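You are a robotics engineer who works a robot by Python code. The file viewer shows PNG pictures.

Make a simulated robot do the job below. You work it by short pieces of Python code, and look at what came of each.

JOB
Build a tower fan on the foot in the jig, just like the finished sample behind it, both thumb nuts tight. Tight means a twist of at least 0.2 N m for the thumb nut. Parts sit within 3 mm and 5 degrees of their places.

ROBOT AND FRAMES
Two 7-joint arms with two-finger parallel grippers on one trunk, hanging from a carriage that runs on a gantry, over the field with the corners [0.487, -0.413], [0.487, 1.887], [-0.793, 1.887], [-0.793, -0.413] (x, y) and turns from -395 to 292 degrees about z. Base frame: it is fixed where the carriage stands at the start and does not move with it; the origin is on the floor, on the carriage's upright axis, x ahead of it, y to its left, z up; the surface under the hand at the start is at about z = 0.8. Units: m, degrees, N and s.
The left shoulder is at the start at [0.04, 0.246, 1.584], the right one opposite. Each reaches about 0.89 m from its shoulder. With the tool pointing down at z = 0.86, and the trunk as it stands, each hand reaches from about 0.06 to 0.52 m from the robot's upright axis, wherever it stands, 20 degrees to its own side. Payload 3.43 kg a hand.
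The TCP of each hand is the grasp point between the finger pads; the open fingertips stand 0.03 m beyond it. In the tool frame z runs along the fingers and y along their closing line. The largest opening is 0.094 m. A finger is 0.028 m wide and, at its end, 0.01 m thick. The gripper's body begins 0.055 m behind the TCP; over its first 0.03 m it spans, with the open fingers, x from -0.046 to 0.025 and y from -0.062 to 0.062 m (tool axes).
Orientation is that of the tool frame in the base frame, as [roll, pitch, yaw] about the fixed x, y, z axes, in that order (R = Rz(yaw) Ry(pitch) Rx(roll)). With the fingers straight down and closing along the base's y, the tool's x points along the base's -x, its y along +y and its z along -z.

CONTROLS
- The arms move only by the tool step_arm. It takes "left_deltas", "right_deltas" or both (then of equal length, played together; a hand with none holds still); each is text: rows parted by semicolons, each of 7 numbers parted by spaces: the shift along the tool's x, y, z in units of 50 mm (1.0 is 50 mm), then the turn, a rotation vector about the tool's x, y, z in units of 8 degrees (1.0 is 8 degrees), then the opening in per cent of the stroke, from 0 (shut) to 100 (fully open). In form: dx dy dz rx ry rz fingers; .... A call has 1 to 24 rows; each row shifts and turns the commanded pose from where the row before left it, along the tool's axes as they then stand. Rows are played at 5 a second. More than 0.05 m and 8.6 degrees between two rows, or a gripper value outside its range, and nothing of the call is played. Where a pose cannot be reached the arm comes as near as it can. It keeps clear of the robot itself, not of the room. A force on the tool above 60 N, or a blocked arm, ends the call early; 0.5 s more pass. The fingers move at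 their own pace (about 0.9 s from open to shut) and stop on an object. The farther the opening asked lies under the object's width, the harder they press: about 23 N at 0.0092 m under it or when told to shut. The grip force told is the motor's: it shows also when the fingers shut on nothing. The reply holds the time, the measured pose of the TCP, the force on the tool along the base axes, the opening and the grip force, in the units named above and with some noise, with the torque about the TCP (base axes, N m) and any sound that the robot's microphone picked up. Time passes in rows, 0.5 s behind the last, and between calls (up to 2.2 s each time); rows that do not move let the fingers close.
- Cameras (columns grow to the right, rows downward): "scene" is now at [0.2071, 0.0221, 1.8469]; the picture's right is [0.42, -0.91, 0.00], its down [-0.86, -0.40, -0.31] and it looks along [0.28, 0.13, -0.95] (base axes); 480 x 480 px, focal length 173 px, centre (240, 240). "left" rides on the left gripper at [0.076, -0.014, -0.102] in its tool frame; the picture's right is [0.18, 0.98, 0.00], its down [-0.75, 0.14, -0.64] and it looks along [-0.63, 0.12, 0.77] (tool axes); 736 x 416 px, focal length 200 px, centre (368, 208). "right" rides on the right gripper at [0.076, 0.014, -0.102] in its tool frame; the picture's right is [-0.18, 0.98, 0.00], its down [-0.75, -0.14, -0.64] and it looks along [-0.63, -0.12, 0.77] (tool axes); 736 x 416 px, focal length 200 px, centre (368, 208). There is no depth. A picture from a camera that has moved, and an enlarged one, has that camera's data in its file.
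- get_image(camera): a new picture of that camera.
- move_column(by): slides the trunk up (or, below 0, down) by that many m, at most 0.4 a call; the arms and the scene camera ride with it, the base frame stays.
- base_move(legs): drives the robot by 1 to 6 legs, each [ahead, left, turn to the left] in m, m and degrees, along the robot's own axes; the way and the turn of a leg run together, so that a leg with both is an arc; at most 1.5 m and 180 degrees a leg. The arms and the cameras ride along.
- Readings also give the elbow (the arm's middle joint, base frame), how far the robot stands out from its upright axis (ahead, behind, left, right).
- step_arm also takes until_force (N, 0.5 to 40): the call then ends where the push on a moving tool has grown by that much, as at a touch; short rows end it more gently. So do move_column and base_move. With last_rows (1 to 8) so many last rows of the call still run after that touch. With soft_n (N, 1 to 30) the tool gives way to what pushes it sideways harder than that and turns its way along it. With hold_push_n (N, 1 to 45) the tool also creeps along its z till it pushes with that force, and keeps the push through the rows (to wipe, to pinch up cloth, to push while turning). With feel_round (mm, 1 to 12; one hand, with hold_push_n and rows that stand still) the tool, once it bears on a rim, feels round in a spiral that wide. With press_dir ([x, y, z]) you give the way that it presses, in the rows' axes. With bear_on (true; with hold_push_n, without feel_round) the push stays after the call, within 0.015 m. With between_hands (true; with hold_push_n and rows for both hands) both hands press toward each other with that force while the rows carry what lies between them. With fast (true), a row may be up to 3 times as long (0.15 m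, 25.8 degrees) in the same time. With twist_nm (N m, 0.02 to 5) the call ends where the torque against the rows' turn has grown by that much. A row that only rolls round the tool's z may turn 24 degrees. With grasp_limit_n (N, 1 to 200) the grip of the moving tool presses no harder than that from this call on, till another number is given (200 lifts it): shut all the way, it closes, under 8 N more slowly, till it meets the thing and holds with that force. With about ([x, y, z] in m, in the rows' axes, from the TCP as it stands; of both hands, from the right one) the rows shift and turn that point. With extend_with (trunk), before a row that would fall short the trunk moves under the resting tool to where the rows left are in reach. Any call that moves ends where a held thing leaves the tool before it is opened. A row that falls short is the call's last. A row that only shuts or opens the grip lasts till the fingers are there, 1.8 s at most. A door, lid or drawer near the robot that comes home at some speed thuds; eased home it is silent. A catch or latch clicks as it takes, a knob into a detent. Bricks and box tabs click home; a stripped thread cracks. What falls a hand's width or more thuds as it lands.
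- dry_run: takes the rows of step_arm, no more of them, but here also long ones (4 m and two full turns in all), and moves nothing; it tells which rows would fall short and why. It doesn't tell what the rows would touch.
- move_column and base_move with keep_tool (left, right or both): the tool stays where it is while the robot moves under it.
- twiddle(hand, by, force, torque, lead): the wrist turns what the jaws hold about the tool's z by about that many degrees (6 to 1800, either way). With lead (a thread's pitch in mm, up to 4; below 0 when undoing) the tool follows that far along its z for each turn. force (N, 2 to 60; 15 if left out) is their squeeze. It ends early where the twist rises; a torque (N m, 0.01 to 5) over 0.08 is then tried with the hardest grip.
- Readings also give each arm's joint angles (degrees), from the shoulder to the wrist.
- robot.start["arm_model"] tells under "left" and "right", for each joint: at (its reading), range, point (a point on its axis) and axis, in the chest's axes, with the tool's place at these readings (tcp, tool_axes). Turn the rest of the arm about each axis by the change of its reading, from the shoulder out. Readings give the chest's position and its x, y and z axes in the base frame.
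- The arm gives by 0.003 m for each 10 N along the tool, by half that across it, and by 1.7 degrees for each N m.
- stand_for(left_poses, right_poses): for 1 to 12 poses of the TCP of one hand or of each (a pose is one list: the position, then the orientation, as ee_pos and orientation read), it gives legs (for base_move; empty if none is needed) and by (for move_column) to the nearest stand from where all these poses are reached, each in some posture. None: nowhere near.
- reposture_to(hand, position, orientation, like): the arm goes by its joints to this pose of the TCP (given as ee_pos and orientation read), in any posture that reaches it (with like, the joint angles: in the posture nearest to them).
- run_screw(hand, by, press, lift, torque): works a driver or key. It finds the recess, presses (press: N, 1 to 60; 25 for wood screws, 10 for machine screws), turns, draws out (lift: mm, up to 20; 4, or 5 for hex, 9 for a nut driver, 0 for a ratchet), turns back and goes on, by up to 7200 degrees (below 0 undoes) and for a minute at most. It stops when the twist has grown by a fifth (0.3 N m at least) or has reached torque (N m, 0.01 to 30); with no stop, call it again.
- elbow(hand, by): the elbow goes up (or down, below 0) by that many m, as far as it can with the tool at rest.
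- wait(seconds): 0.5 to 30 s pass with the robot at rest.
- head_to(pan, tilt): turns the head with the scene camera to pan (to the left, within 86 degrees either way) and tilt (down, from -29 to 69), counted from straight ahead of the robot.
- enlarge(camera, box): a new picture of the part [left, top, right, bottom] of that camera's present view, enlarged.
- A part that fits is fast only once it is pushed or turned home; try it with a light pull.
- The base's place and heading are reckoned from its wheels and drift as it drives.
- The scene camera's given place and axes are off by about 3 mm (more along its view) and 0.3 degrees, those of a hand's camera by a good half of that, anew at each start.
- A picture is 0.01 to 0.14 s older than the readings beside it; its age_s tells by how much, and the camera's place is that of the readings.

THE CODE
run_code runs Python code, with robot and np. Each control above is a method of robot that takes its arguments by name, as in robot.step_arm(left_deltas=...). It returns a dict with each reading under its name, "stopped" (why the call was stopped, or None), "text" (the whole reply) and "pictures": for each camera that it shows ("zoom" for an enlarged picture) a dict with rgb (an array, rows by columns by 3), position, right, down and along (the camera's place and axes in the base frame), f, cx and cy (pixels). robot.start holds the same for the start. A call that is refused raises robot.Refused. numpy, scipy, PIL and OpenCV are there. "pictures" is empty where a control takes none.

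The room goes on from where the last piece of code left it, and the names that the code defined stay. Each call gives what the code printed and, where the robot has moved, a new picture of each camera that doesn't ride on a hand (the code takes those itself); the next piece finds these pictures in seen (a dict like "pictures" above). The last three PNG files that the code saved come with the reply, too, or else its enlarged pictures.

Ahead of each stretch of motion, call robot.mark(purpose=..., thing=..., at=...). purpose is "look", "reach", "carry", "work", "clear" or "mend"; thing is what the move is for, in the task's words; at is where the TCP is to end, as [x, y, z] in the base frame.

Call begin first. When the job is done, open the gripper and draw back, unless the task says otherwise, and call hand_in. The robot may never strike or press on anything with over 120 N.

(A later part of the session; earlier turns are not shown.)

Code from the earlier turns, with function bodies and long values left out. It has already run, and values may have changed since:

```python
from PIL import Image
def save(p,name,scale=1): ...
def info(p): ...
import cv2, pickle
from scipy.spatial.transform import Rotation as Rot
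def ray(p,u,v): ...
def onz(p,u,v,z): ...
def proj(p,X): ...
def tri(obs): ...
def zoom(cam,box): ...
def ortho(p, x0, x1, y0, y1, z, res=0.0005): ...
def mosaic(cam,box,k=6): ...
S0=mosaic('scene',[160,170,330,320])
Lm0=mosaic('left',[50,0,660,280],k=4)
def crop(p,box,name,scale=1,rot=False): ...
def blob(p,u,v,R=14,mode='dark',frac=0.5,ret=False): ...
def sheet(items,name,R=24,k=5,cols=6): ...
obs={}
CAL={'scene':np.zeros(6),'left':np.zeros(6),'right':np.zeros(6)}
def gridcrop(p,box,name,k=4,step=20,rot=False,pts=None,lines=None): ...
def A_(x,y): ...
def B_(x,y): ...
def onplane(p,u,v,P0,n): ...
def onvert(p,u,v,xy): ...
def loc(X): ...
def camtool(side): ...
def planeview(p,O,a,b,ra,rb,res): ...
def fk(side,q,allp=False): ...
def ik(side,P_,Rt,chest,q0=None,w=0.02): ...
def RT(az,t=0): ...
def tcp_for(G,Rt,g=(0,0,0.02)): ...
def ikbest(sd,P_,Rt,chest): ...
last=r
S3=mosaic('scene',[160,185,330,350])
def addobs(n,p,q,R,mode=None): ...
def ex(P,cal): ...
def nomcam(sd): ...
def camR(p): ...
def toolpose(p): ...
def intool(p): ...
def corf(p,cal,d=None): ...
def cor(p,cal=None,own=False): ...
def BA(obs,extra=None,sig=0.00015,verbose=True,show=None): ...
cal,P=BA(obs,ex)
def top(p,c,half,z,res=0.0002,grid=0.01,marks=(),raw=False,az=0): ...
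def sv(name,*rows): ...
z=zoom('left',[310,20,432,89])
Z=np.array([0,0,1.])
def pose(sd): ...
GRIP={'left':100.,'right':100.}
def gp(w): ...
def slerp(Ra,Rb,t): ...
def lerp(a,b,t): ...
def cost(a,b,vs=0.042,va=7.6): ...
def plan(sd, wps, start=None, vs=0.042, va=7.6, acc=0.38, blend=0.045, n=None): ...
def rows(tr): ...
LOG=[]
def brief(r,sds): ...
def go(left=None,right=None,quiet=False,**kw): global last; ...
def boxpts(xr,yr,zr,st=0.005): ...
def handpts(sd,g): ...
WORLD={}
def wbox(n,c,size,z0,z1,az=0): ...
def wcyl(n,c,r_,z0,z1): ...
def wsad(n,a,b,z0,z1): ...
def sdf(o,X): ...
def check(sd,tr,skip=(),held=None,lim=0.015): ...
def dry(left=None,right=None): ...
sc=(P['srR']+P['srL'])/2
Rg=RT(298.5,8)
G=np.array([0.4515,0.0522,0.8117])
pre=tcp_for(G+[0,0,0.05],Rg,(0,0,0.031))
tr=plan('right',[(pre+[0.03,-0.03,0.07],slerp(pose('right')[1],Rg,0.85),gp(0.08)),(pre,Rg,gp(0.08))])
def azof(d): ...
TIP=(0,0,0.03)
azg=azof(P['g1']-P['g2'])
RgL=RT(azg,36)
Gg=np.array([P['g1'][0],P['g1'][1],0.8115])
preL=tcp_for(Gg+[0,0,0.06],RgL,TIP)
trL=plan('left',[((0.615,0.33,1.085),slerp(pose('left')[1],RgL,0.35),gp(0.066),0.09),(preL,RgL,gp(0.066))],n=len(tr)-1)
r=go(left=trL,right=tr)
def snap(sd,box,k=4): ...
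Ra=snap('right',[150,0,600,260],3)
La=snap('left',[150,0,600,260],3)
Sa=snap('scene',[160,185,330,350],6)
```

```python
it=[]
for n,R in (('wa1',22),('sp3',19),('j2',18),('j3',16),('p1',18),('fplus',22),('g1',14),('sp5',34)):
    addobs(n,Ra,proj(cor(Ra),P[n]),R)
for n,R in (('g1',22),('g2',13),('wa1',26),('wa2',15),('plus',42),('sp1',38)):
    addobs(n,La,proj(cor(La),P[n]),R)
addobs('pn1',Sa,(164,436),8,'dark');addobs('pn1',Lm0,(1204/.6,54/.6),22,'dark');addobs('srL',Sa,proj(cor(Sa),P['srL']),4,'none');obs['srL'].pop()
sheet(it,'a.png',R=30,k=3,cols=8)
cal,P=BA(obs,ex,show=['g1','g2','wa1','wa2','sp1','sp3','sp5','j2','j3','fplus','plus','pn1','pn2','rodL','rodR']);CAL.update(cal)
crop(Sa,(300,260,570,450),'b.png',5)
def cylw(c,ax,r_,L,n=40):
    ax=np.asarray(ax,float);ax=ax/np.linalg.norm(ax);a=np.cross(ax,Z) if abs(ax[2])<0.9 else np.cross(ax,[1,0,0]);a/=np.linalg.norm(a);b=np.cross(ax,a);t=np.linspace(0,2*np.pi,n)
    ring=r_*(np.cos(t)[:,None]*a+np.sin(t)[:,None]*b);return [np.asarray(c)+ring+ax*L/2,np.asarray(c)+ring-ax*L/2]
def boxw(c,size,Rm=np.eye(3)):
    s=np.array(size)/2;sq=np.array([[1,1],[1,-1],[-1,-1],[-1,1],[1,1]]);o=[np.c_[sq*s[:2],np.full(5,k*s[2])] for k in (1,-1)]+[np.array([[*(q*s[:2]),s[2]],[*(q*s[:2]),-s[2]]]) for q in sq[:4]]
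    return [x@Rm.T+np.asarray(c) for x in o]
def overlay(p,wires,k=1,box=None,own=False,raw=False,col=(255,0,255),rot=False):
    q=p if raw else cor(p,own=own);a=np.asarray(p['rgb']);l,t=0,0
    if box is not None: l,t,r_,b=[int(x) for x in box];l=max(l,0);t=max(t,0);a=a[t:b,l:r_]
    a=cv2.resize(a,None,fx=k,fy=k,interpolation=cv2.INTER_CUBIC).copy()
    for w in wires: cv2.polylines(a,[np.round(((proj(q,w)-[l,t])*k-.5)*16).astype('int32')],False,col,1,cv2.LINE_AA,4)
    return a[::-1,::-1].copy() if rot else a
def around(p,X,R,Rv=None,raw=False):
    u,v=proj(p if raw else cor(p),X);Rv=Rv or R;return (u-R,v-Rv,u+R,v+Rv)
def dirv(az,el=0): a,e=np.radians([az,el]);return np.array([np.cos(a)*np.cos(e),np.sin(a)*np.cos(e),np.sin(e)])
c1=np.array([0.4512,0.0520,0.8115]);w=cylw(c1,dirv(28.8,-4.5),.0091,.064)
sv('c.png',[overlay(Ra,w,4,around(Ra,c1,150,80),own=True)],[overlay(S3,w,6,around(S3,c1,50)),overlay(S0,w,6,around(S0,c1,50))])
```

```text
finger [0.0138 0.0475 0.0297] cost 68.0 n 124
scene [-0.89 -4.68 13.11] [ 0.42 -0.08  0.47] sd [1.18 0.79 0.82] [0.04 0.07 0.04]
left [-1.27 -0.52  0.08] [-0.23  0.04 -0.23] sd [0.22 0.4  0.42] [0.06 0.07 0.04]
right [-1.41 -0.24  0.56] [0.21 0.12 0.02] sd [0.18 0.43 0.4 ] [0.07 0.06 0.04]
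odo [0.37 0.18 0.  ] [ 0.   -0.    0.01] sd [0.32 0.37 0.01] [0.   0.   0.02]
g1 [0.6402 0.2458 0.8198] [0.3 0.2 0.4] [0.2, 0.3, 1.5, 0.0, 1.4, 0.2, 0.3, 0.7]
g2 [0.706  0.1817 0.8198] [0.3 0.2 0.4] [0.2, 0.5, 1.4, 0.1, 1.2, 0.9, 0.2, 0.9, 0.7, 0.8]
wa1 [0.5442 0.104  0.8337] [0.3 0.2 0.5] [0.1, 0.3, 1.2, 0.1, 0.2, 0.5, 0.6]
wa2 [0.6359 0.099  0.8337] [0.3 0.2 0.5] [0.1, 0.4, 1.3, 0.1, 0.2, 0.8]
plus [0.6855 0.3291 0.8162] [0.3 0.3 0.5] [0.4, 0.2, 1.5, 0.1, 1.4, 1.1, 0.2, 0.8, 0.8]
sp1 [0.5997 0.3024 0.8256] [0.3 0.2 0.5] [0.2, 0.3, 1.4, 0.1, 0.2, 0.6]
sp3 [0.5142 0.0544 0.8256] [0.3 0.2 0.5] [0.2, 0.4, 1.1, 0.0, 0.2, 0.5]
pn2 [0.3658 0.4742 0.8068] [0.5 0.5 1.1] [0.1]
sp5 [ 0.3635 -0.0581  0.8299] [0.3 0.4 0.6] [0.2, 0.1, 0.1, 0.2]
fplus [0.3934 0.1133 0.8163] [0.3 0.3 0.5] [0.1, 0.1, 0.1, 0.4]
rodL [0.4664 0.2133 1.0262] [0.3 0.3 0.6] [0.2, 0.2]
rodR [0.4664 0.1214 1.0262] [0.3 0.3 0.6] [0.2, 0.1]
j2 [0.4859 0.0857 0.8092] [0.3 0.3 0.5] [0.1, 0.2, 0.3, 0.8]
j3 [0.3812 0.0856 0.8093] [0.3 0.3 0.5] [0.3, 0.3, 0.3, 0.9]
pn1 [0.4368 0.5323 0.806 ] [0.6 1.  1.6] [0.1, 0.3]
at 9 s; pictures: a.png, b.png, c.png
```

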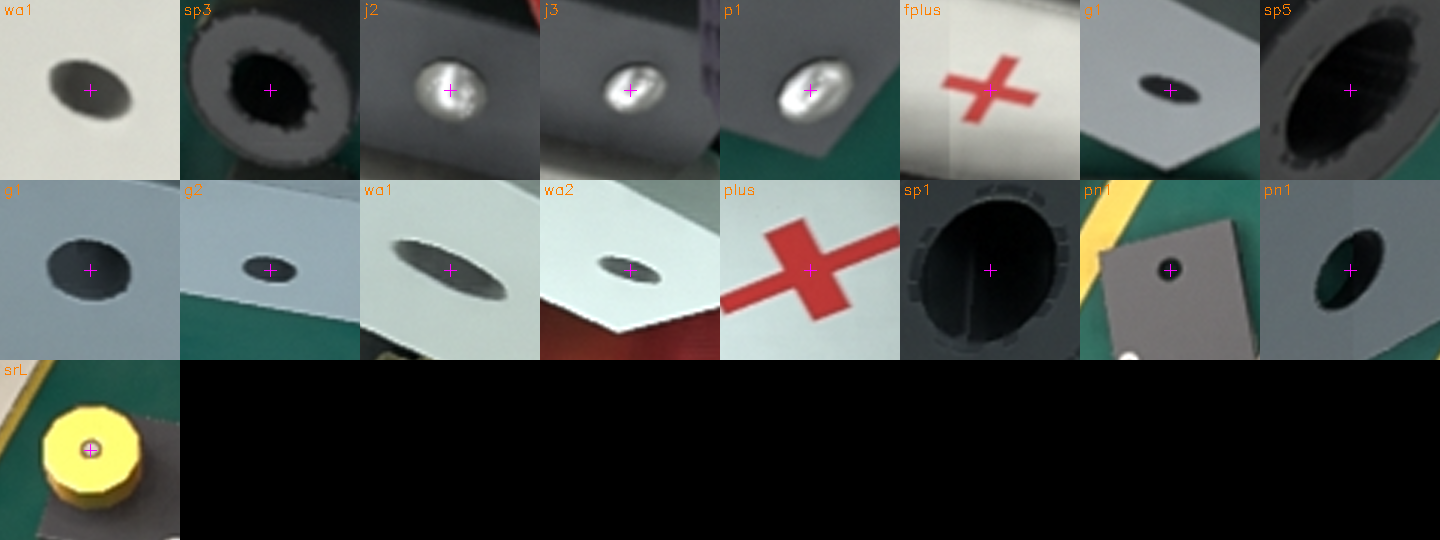

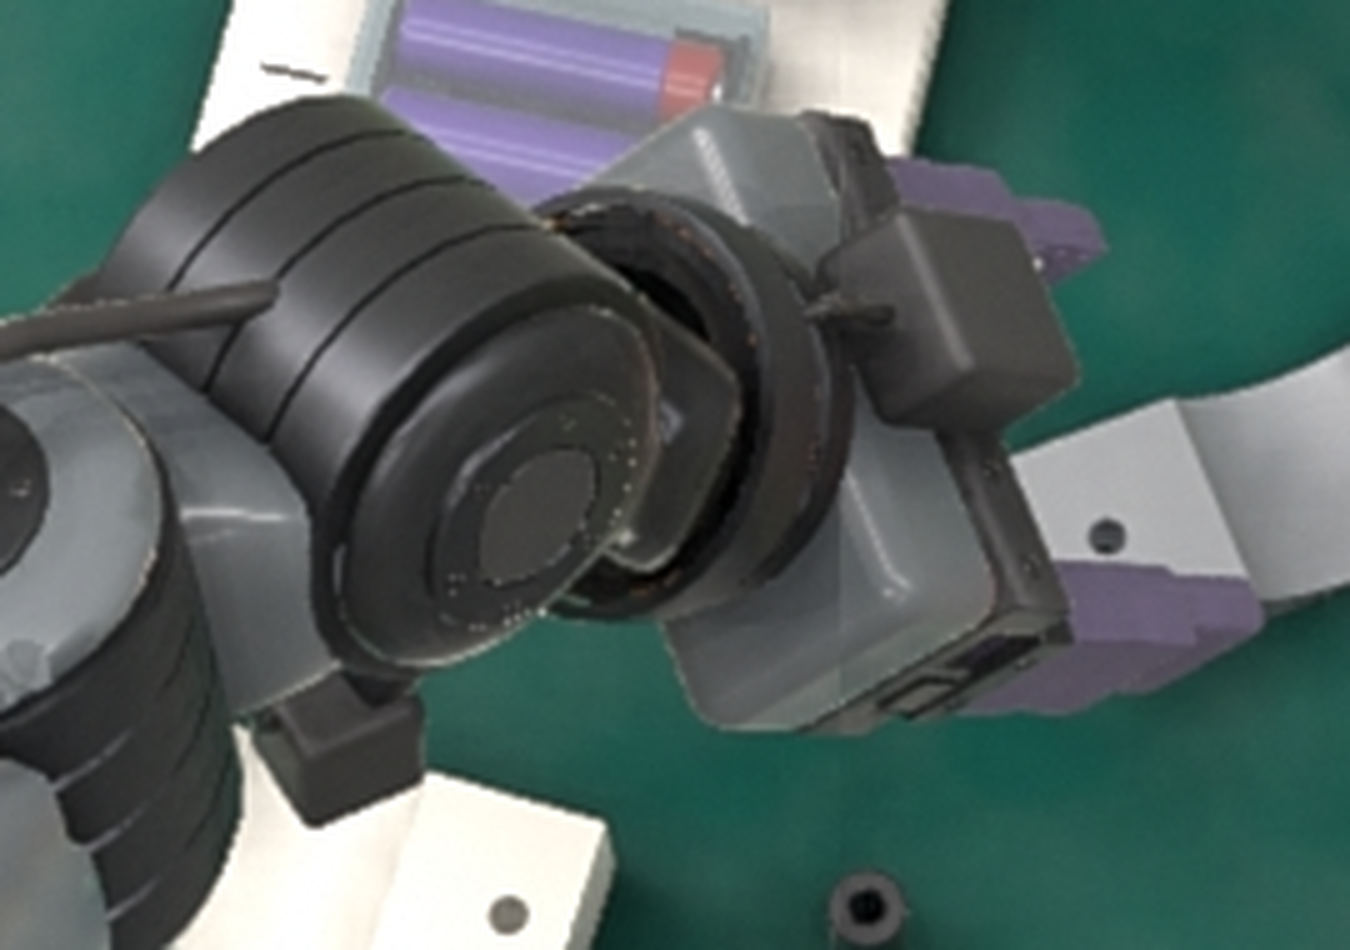

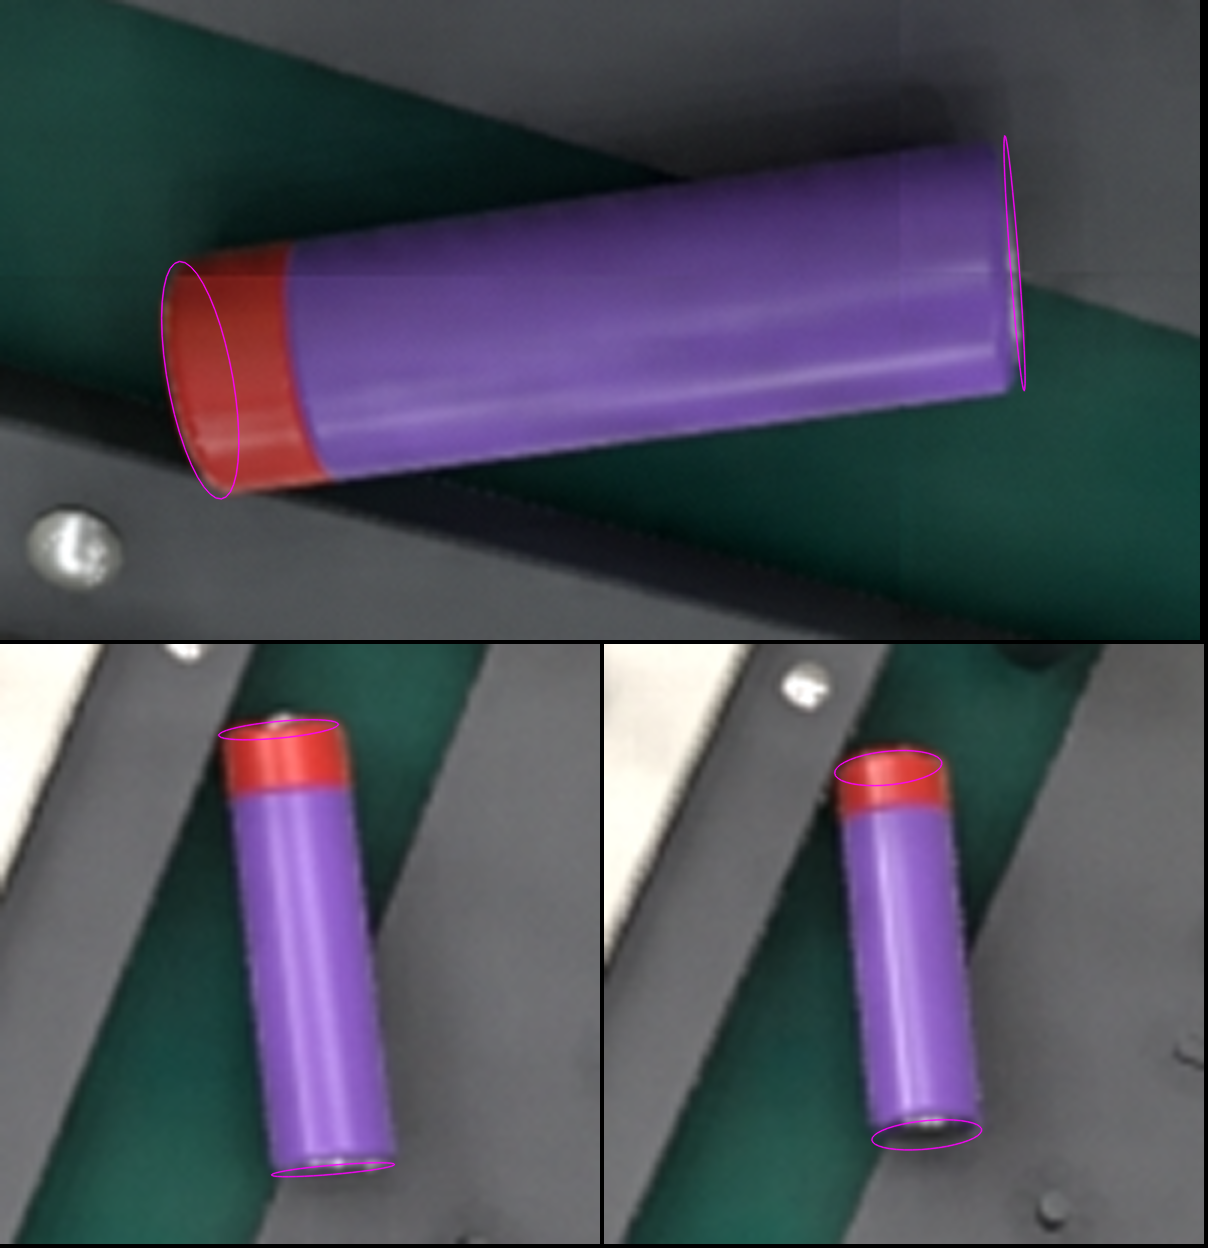

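```python
q=cor(Ra,own=True)
gridcrop(Ra,(640,600,800,700),'c.png',k=6)
b=onz(q,678,624,0.8162);print('wall',b,onvert(q,667,645,b))
def align_y(Rm,ax):
    ax=ax*np.sign(ax@Rm[:,1]);w=np.cross(Rm[:,1],ax);return Rot.from_rotvec(w/max(np.linalg.norm(w),1e-9)*np.arcsin(np.linalg.norm(w))).as_matrix()@Rm
def shut(sd,g=0,**kw):
    p,Rm=pose(sd);return go(**{sd:[(p,Rm,g),(p,Rm,g)]},**kw)
c1=np.array([0.4518,0.0518,0.8120]);Rg=align_y(RT(298.6,8),dirv(28.6,-4.5))
gcell=np.array([0,0,0.0308])
tg=tcp_for(c1,Rg,gcell)
tr=plan('right',[(tg,Rg,gp(0.078))],vs=0.02);check('right',tr,skip=[('finger','cell1')])
robot.mark(purpose='reach',thing='first cell',at=tg.round(3).tolist())
r=go(right=tr)
r=shut('right',0)
Rb=snap('right',[230,100,510,230],4);save(Rb,'a.png')
```

```text
wall [0.4143 0.1319 0.8162] (array([0.419 , 0.1338, 0.8272]), np.float64(0.005053680416940383))
right 5 rows; near: finger-jig -0mm@5, finger-sp3 5mm@5, finger-table 7mm@5, finger-foot 10mm@4, finger-plate 10mm@5
right t 10.2 F [-1.9, -1.6, 4.4] M [0.09, -0.08, -0.02] open 0.0777 grip 0.0 q [0.3, 5.3, -26.3, 69.4, -35.9, -68.1, -58.6] chest z 1.5347
  >> right joints allow a turn about the tool's z of: [110.0, -220.0]
  at [0.4544 0.0497 0.8433] err mm [-1.5  0.5  0.9] deg [ 0.14 -0.24 -0.18] rows 5
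right t 11.5 F [0.3, 0.0, -0.6] M [-0.01, 0.0, 0.0] open 0.0641 grip 22.6 q [0.4, 5.4, -26.4, 69.2, -35.9, -67.9, -58.7] chest z 1.5347
  >> left_mean force: [0.12, 0.0, 0.03]
  >> right_mean force: [-0.79, -0.33, 1.68]
  >> right joints allow a turn about the tool's z of: [110.0, -220.0]
  at [0.4558 0.0489 0.8427] err mm [ 1.4 -0.8 -0.6] deg [-0.07 -0.01  0.1 ] rows 1
at 12 s; pictures: scene, c.png, a.png
```

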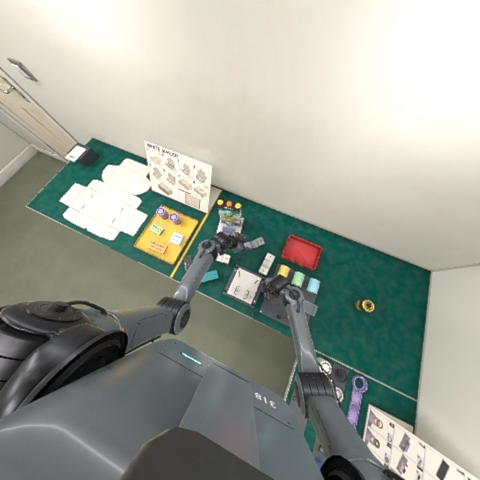

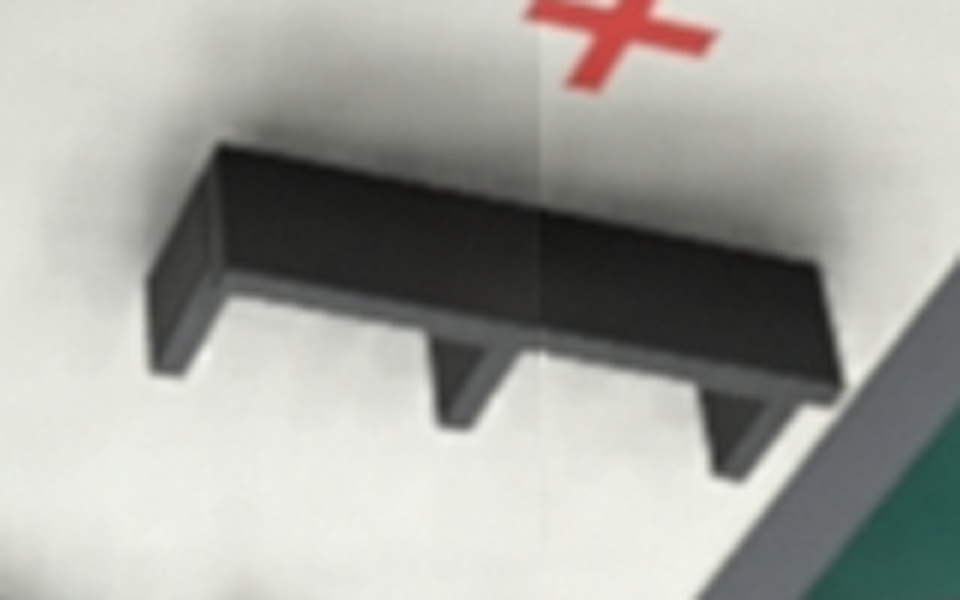

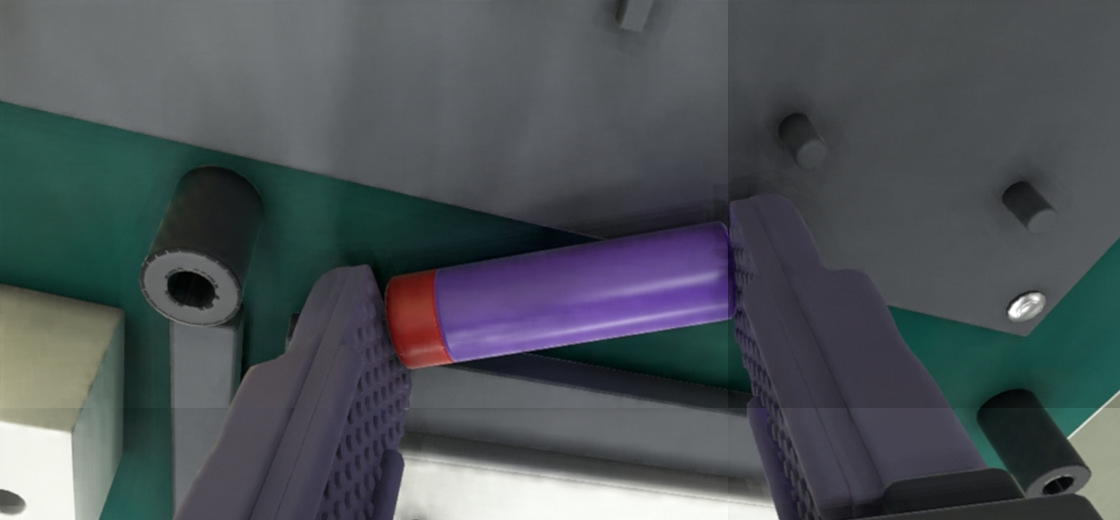

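```python
b=onz(q,676.3,623.8,0.8162);print('wall',b,onvert(q,677.3,644.7,b))
def handpts(sd,g):
    h=g/100*0.047;D={}
    f=np.vstack([boxpts((-.014,.014),(h,h+.010),(0,.03),.0035),boxpts((-.014,.014),(h,h+.017),(-.055,0))]);D['finger']=np.vstack([f,f*[1,-1,1]])
    D['body']=np.vstack([boxpts((-.026,.026),(-.062,.062),(-.115,-.055)),boxpts((-.046,-.02),(-.024,.024),(-.105,-.055))])
    c,Rc_=nomcam(sd);D['cam']=np.vstack([boxpts((-.018,.018),(-.018,.018),(-.028,.003))@Rc_.T+c,boxpts((.02,.08),(-.02,.02),(-.135,-.115))])
    a=np.linspace(0,2*np.pi,40);D['wrist']=np.array([[r_*np.cos(t),r_*np.sin(t),z] for z,r_ in [(-.12,.04),(-.135,.04),(-.15,.045),(-.16,.055),(-.175,.063),(-.19,.066),(-.21,.062),(-.225,.05)] for t in a])
    return D
def check(sd,tr,skip=(),held=None,lim=0.015,need=0.002):
    best={};pts=[tr[0]]
    for a,b in zip(tr[:-1],tr[1:]): pts+=[lerp(a,b,t) for t in (1/3,2/3,1)]
    cache={}
    for i,(p,Rm,g) in enumerate(pts):
        if held is not None or g<1: g=gp(last[sd+'_opening'])
        gk=round(g)
        if gk not in cache: cache[gk]=handpts(sd,g)
        D=dict(cache[gk])
        if held is not None and i>=3: D['held']=held
        for part,X in D.items():
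            Xw=X@Rm.T+p
            for n,o in WORLD.items():
                if n in skip or (part,n) in skip: continue
                if sdf(o,p[None])[0]>0.26: continue
                d=sdf(o,Xw).min()
                if d<best.get((part,n),(lim,))[0]: best[part,n]=(d,i/3)
    print(sd,len(tr)-1,'rows; near:',', '.join(f'{k[0]}-{k[1]} {v[0]*1000:.0f}mm@{v[1]:.0f}' for k,v in sorted(best.items(),key=lambda kv:kv[1][0])) or 'none')
    return all(v[0]>=need or v[1]<0.7 for v in best.values())
def dry(left=None,right=None):
    trs={k:list(v) for k,v in (('left',left),('right',right)) if v is not None};n=max(len(t) for t in trs.values())
    for t in trs.values(): t+=[t[-1]]*(n-len(t))
    t=robot.dry_run(**{k+'_deltas':rows(t) for k,t in trs.items()})['text'];print(t);return t.startswith('every row is in reach')
def heldbox(c,size,Rw,p,Rm,st=0.004):
    s=np.array(size)/2;X=boxpts((-s[0],s[0]),(-s[1],s[1]),(-s[2],s[2]),st)@Rw.T+c;return (X-p)@Rm
del WORLD['cell1']
p0,R0_=pose('right');gc=R0_.T@(c1-p0);print('cell in tool',gc)
heldc=boxpts((-.008,.008),(-.032,.032),(-.008,.008))+gc
Rp=RT(180,8);hov=tcp_for((0.4029,0.1671,0.8435),Rp,gc)
tr=plan('right',[(p0+[-0.004,-0.002,0.05],R0_,0,0.03),((0.385,0.085,0.905),slerp(R0_,Rp,0.6),0),(hov+[-0.003,-0.005,0.028],Rp,0,0.025),(hov,Rp,0)])
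ok=check('right',tr,held=heldc) and dry(right=tr);print(ok)
```

```text
wall [0.4151 0.132  0.8162] (array([0.4153, 0.1321, 0.8275]), np.float64(0.00023947277135656148))
cell in tool [-0.0002 -0.0002  0.0311]
right 19 rows; near: finger-jig 2mm@0, held-holder 6mm@19, finger-table 8mm@0, finger-sp3 9mm@0, finger-plate 9mm@0, held-jig 10mm@1, finger-foot 14mm@0, finger-holder 14mm@19, held-plate 15mm@1
every row is in reach
True
at 12 s; pictures: scene
```

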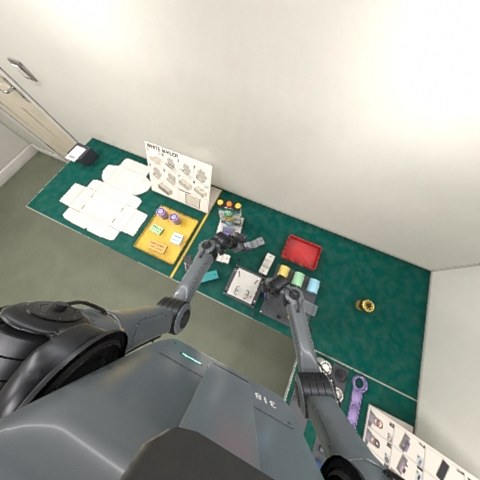

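```python
robot.mark(purpose='carry',thing='first cell to the rear slot of the holder',at=hov.round(3).tolist())
r=go(right=tr)
Rb=snap('right',[240,70,500,230],6)
def holderw(c,zt=0.8275):
    o=[]
    for s in (1,-1):
        o+=boxw((c[0],c[1]+s*.0345,zt),(.0455,.0025,0))[:1]
        for dx in (-.0215,0,.0215): o+=boxw((c[0]+dx,c[1]+s*.0267,zt),(.0025,.0131,0))[:1]
    return o
p0,R0_=pose('right')
w=holderw((0.3921,0.1671))+cylw(p0+R0_@gc,R0_[:,1],.0091,.064)
sv('a.png',[overlay(Rb,w)])
```

```text
right t 15.9 F [0.8, 0.8, -0.2] M [-0.01, 0.0, 0.02] open 0.0641 grip 22.3 q [-11.0, -6.4, -49.3, 74.6, 40.7, -60.7, 10.2] chest z 1.5357
  >> right joints allow a turn about the tool's z of: [10.0, -360.0]
  at [0.3976 0.1681 0.873 ] err mm [-0.8  0.8 -1.2] deg [-0.42 -0.04 -0.17] rows 19
at 16 s; pictures: scene, a.png
```

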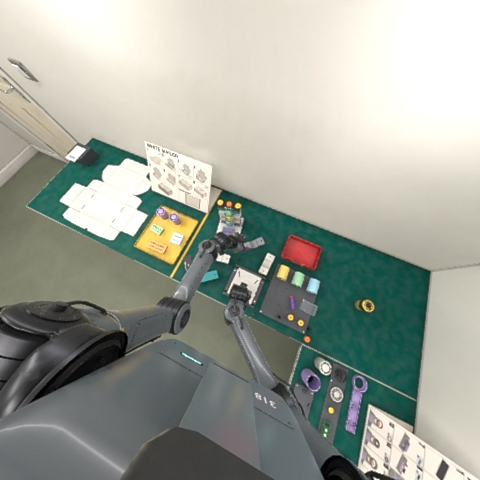

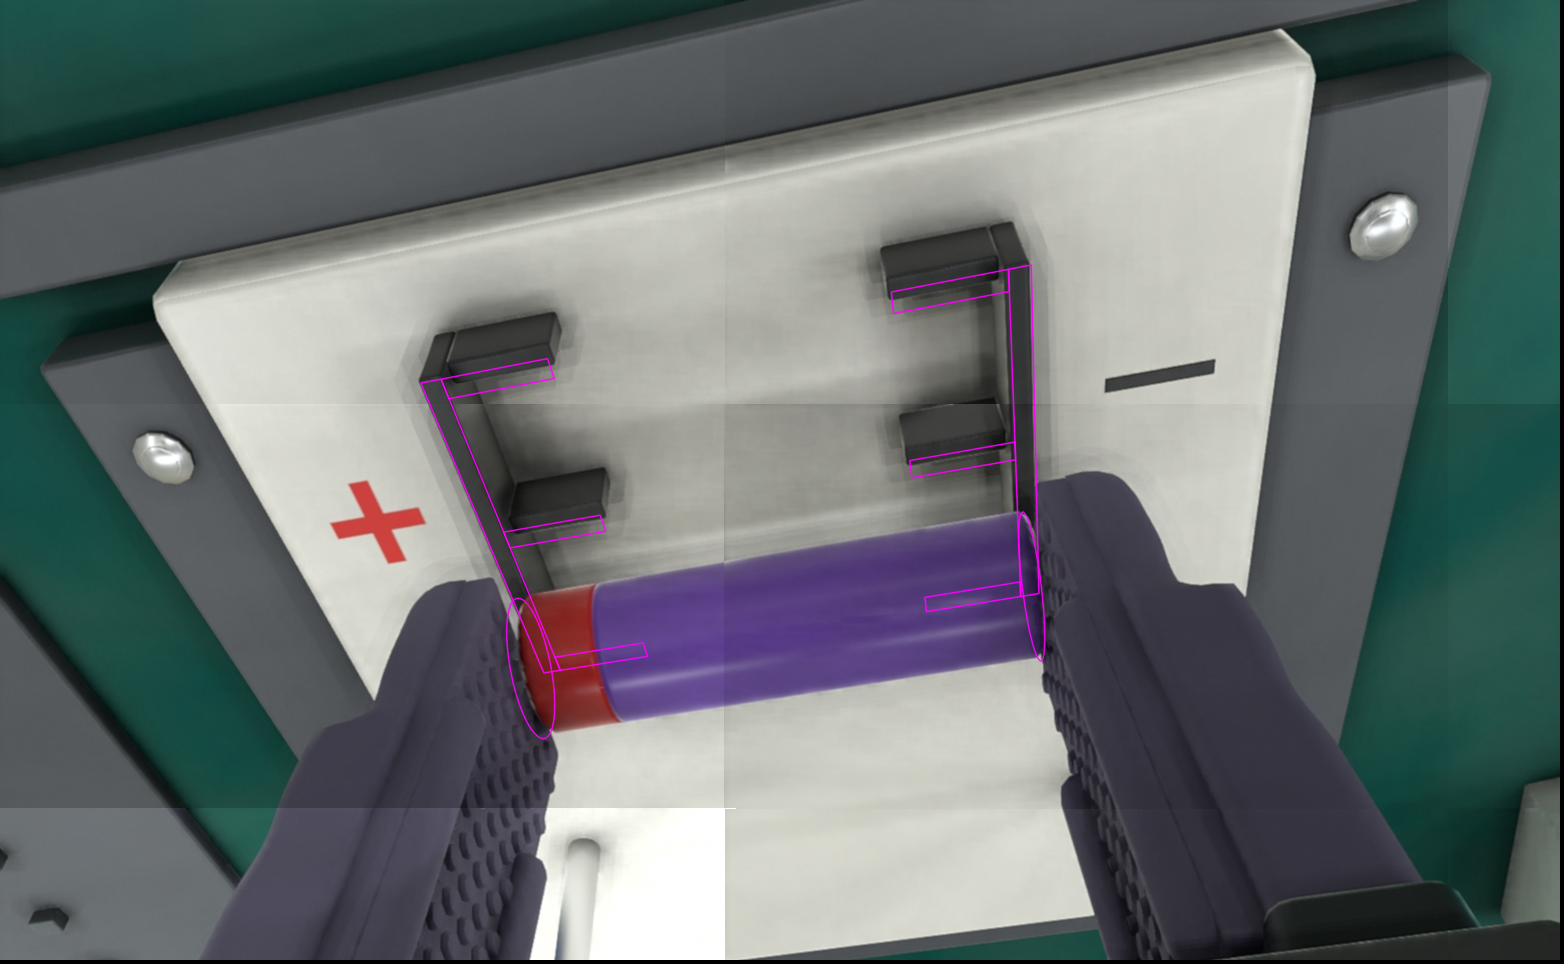

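```python
HC=np.array([0.3921,0.1671])
tg=tcp_for((HC[0]+0.0108,HC[1],0.8290),Rp,gc)
tr=plan('right',[(tg+[0,0,0.009],Rp,0,0.003),(tg,Rp,0)],vs=0.005,acc=0.6)
robot.mark(purpose='carry',thing='first cell into the rear slot',at=tg.round(3).tolist())
r=go(right=tr,until_force=3)
Rb=snap('right',[270,110,470,230],6);p0,R0_=pose('right')
sv('a.png',[overlay(Rb,holderw(HC))])
```

```text
right t 17.2 F [-0.6, -0.1, 0.4] M [0.05, 0.02, 0.01] open 0.0641 grip 23.2 q [-11.2, -6.9, -47.7, 73.7, 38.6, -59.7, 10.6] chest z 1.5356
  >> right joints allow a turn about the tool's z of: [0.0, -360.0]
  >> stopped in row 4 (right hand): the force on the tool changed by as much as was asked; the commanded pose now lies on the row's line, as far along as the tool got
  STOPPED stopped in row 4 (right hand): the force on the tool changed by as much as was asked; the commanded pose now lies on the row's line, as far along as the tool got
  at [0.3983 0.1679 0.8683] err mm [-0.1  0.6  8.6] deg [ 0.08  0.23 -0.03] rows 5
at 17 s; pictures: scene, a.png
```

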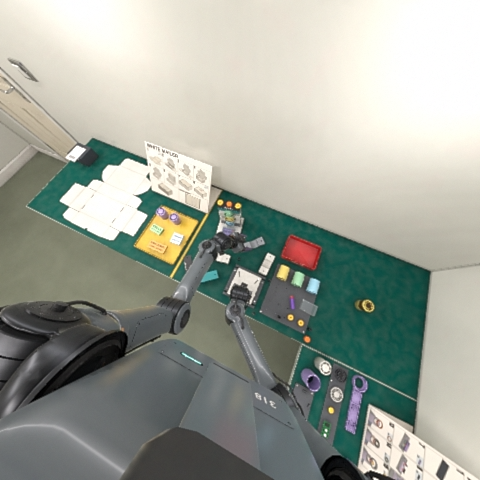

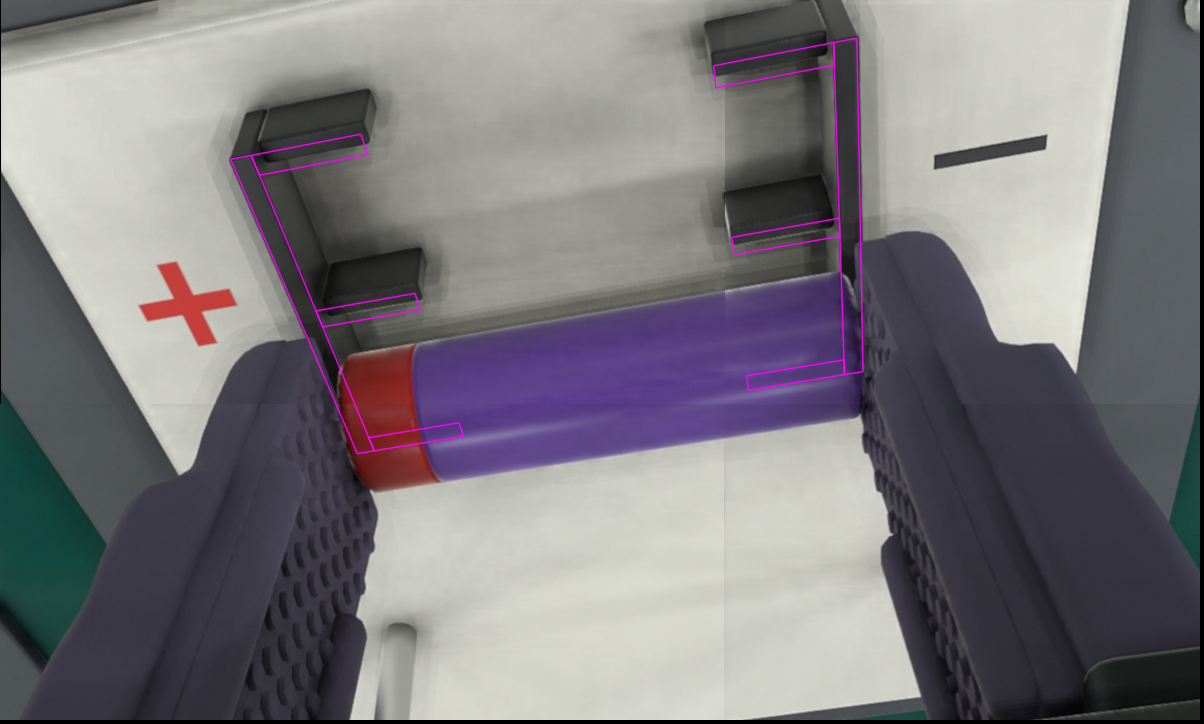

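```python
p0,R0_=pose('right')
t2=tg+[0,-0.0003,0]
tr=[(p0,R0_,0),(np.r_[t2[:2],p0[2]+0.0005],Rp,0),(np.r_[t2[:2],p0[2]-0.001],Rp,0),(np.r_[t2[:2],p0[2]-0.004],Rp,0),(t2+[0,0,0.0015],Rp,0),(t2,Rp,0)]
r=go(right=tr,until_force=4)
Rb=snap('right',[270,110,470,230],6);p0,R0_=pose('right')
sv('a.png',[overlay(Rb,holderw(HC)+cylw(p0+R0_@gc,R0_[:,1],.0091,.065))])
```

```text
right t 19.0 F [0.3, 0.1, 0.9] M [-0.04, 0.01, -0.01] open 0.0641 grip 23.2 q [-11.4, -7.1, -46.7, 72.5, 37.2, -58.0, 11.3] chest z 1.5356
  >> right joints allow a turn about the tool's z of: [0.0, -360.0]
  >> stopped in row 5 (right hand): the force on the tool changed by as much as was asked; the commanded pose now lies on the row's line, as far along as the tool got
  STOPPED stopped in row 5 (right hand): the force on the tool changed by as much as was asked; the commanded pose now lies on the row's line, as far along as the tool got
  at [0.3985 0.166  0.8605] err mm [ 0.1 -0.9  0.7] deg [ 0.25 -0.23 -0.11] rows 5
at 19 s; pictures: scene, a.png
```

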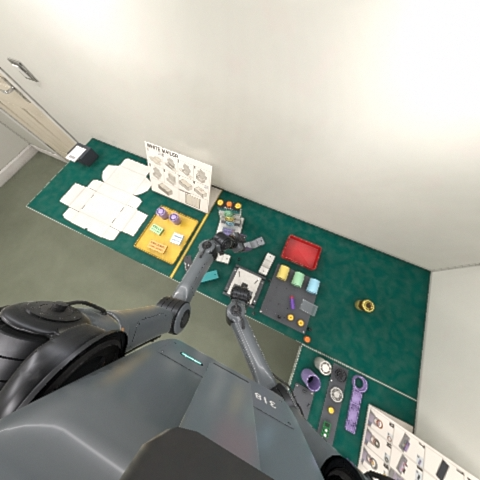

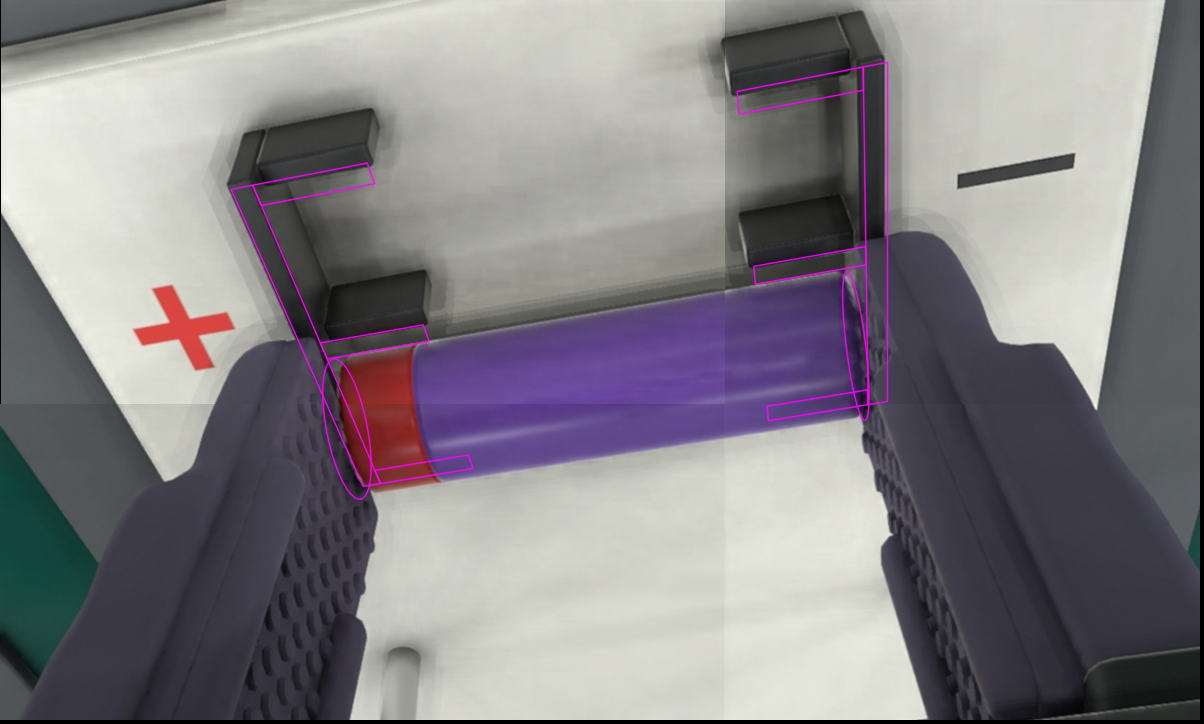

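```python
p0,R0_=pose('right');t2=p0+[0,0.0007,0]
robot.mark(purpose='clear',thing='first cell',at=t2.round(3).tolist())
r=go(right=[(p0,R0_,0),(t2,R0_,0),(t2,R0_,gp(0.076)),(t2,R0_,gp(0.076))])
Rb=snap('right',[270,110,470,230],6)
sv('a.png',[overlay(Rb,holderw(HC)+cylw((HC[0]+.0108,HC[1],0.8253),(0,1,0),.0091,.065))])
```

```text
right t 20.1 F [-0.2, -0.9, -0.1] M [-0.04, 0.0, 0.04] open 0.0758 grip 0.0 q [-11.4, -7.1, -46.7, 72.5, 37.2, -58.0, 11.3] chest z 1.5357
  >> left_mean force: [0.3, -0.2, 0.4]
  >> right_mean force: [0.05, -0.13, -0.18]
  >> right joints allow a turn about the tool's z of: [0.0, -360.0]
  at [0.3985 0.166  0.8605] err mm [ 0.  -0.7  0. ] deg [-0.01  0.    0.01] rows 3
at 20 s; pictures: scene, a.png
```

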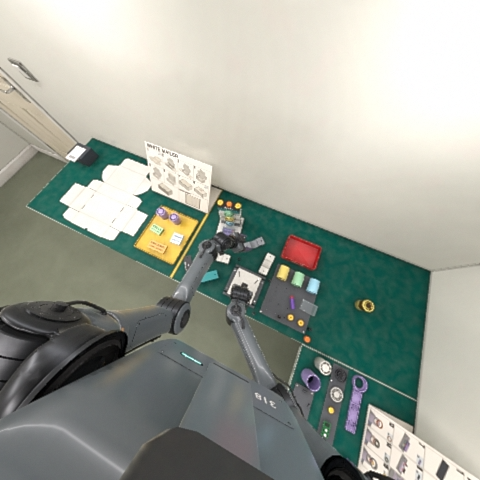

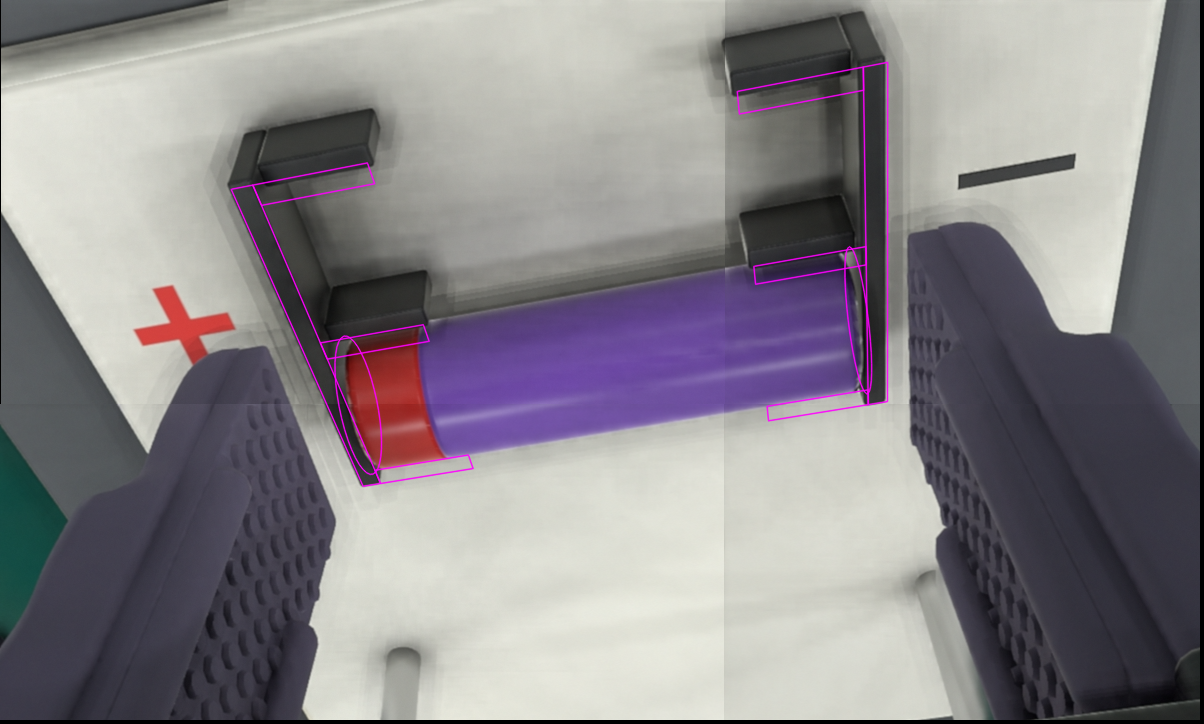

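```python
CMD={}
_go=go
def go(left=None,right=None,**kw):
    r=_go(left=left,right=right,**kw)
    for sd,t in (('left',left),('right',right)):
        if t is not None:
            CMD[sd]=(*pose(sd),t[-1][2]) if r['stopped'] else t[-1]
    return r
def shut(sd,g=0,**kw):
    p,Rm,_=CMD[sd];return go(**{sd:[(p,Rm,g),(p,Rm,g)]},**kw)
p0,R0_=pose('right');CMD['right']=(p0+[0,0.0007,0],R0_,GRIP['right']);CMD['left']=(*pose('left'),GRIP['left'])
wbox('cellA',(HC[0]+.0108,HC[1]),(.018,.065),.8,.8345)
c2=np.array([0.4584,-0.0989,0.8132]);Rg=RT(295.5,8);tg=tcp_for(c2,Rg,(-0.0025,0,0.031))
tr=plan('right',[(p0+[-0.005,0,0.05],R0_,gp(0.078),0.03),((0.40,0.03,0.925),slerp(R0_,Rg,0.5),None),(tg+[0,0,0.05],Rg,None,0.035),(tg,Rg,None)],start=CMD['right'])
if check('right',tr,skip=[('finger','cell2'),('finger','holder')]) and dry(right=tr):
    robot.mark(purpose='reach',thing='second cell',at=tg.round(3).tolist())
    r=go(right=tr)
    Rb=snap('right',[240,90,500,230],5)
    sv('a.png',[overlay(Rb,cylw(c2,dirv(25.5),.0091,.065))])
```

```text
right 19 rows; near: finger-cellA 5mm@0, finger-plate 8mm@19, finger-n1 10mm@19, finger-table 12mm@19, finger-foot 13mm@0
every row is in reach
right t 24.4 F [-0.7, 0.2, 0.0] M [0.03, -0.02, 0.02] open 0.0779 grip 0.1 q [-6.7, 13.0, -5.6, 74.6, -45.4, -61.9, -67.2] chest z 1.5362
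  >> right joints allow a turn about the tool's z of: [130.0, -200.0]
  at [ 0.4624 -0.1075  0.8436] err mm [ 1.1 -2.4  0.1] deg [-0.2   0.37  0.05] rows 19
at 24 s; pictures: scene, a.png
```

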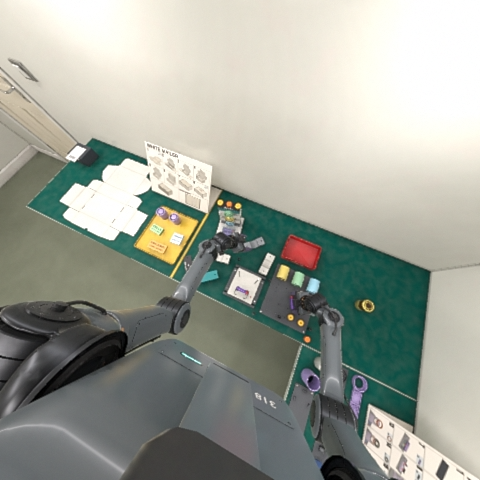

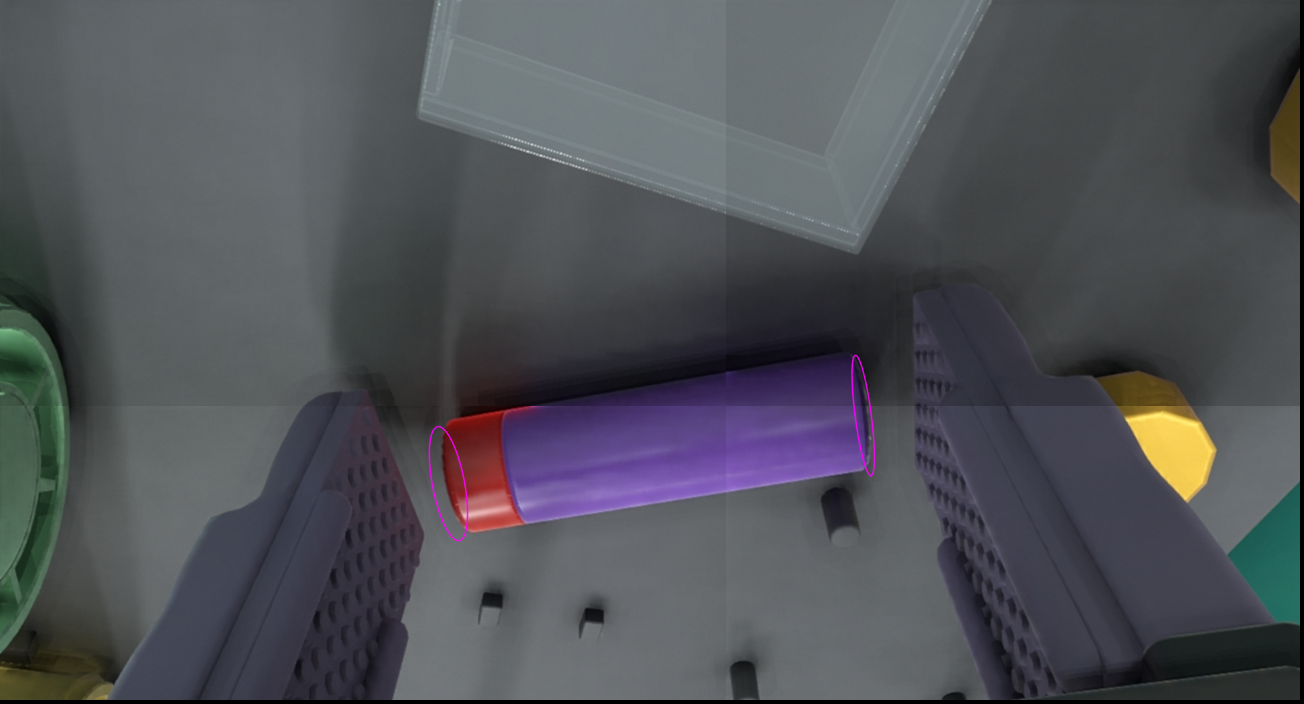

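```python
def adapt(sd,k=0.6):
    p,Rm=pose(sd);c=CMD[sd];CMD[sd]=(c[0]+k*(p-c[0]),slerp(c[1],Rm,k),c[2])
adapt('right')
r=shut('right',0)
del WORLD['cell2']
p0,R0_=pose('right');gc=np.array([-0.0041,0,0.031]);heldc=boxpts((-.008,.008),(-.032,.032),(-.008,.008))+gc
Rb=snap('right',[240,90,500,230],5)
sv('b.png',[overlay(Rb,cylw(p0+R0_@gc,R0_[:,1],.0091,.065))])
hov=tcp_for((HC[0]-0.0108,HC[1],0.8425),Rp,gc)
tr=plan('right',[(p0+[-0.002,0,0.05],R0_,0,0.03),((0.39,0.04,0.915),slerp(R0_,Rp,0.6),0),(hov+[0,-0.005,0.035],Rp,0,0.025),(hov,Rp,0)],start=CMD['right'])
if 0.06<r['right_opening']<0.067 and check('right',tr,held=heldc) and dry(right=tr):
    robot.mark(purpose='carry',thing='second cell to the front slot of the holder',at=hov.round(3).tolist())
    r=go(right=tr)
    Rb=snap('right',[270,110,470,230],6);p0,R0_=pose('right')
    sv('a.png',[overlay(Rb,holderw(HC)+cylw(p0+R0_@gc,R0_[:,1],.0091,.065))])
```

```text
right t 25.7 F [-0.1, -0.5, -0.1] M [-0.02, -0.03, 0.0] open 0.0642 grip 23.0 q [-6.8, 13.0, -5.6, 74.7, -45.4, -61.9, -67.2] chest z 1.5362
  >> left_mean force: [0.06, -0.05, -0.08]
  >> right_mean force: [0.05, -0.15, -0.1]
  >> right joints allow a turn about the tool's z of: [130.0, -200.0]
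  at [ 0.462  -0.1079  0.8438] err mm [ 0.  -1.4  0.2] deg [-0.09  0.1   0.03] rows 1
right 19 rows; near: held-cellA 4mm@19, held-holder 5mm@19, finger-plate 8mm@0, finger-cellA 11mm@19, finger-table 12mm@0, finger-holder 13mm@19, finger-cover 14mm@0
every row is in reach
right t 30.0 F [-0.1, -0.2, -0.7] M [0.01, -0.01, 0.02] open 0.0642 grip 22.8 q [-15.0, -6.9, -48.7, 76.3, 43.3, -57.7, 6.6] chest z 1.5361
  >> right joints allow a turn about the tool's z of: [0.0, -360.0]
  at [0.3725 0.1694 0.8725] err mm [-0.5  2.3 -0.1] deg [ 0.13 -0.06  0.04] rows 19
at 30 s; pictures: scene, b.png, a.png
```

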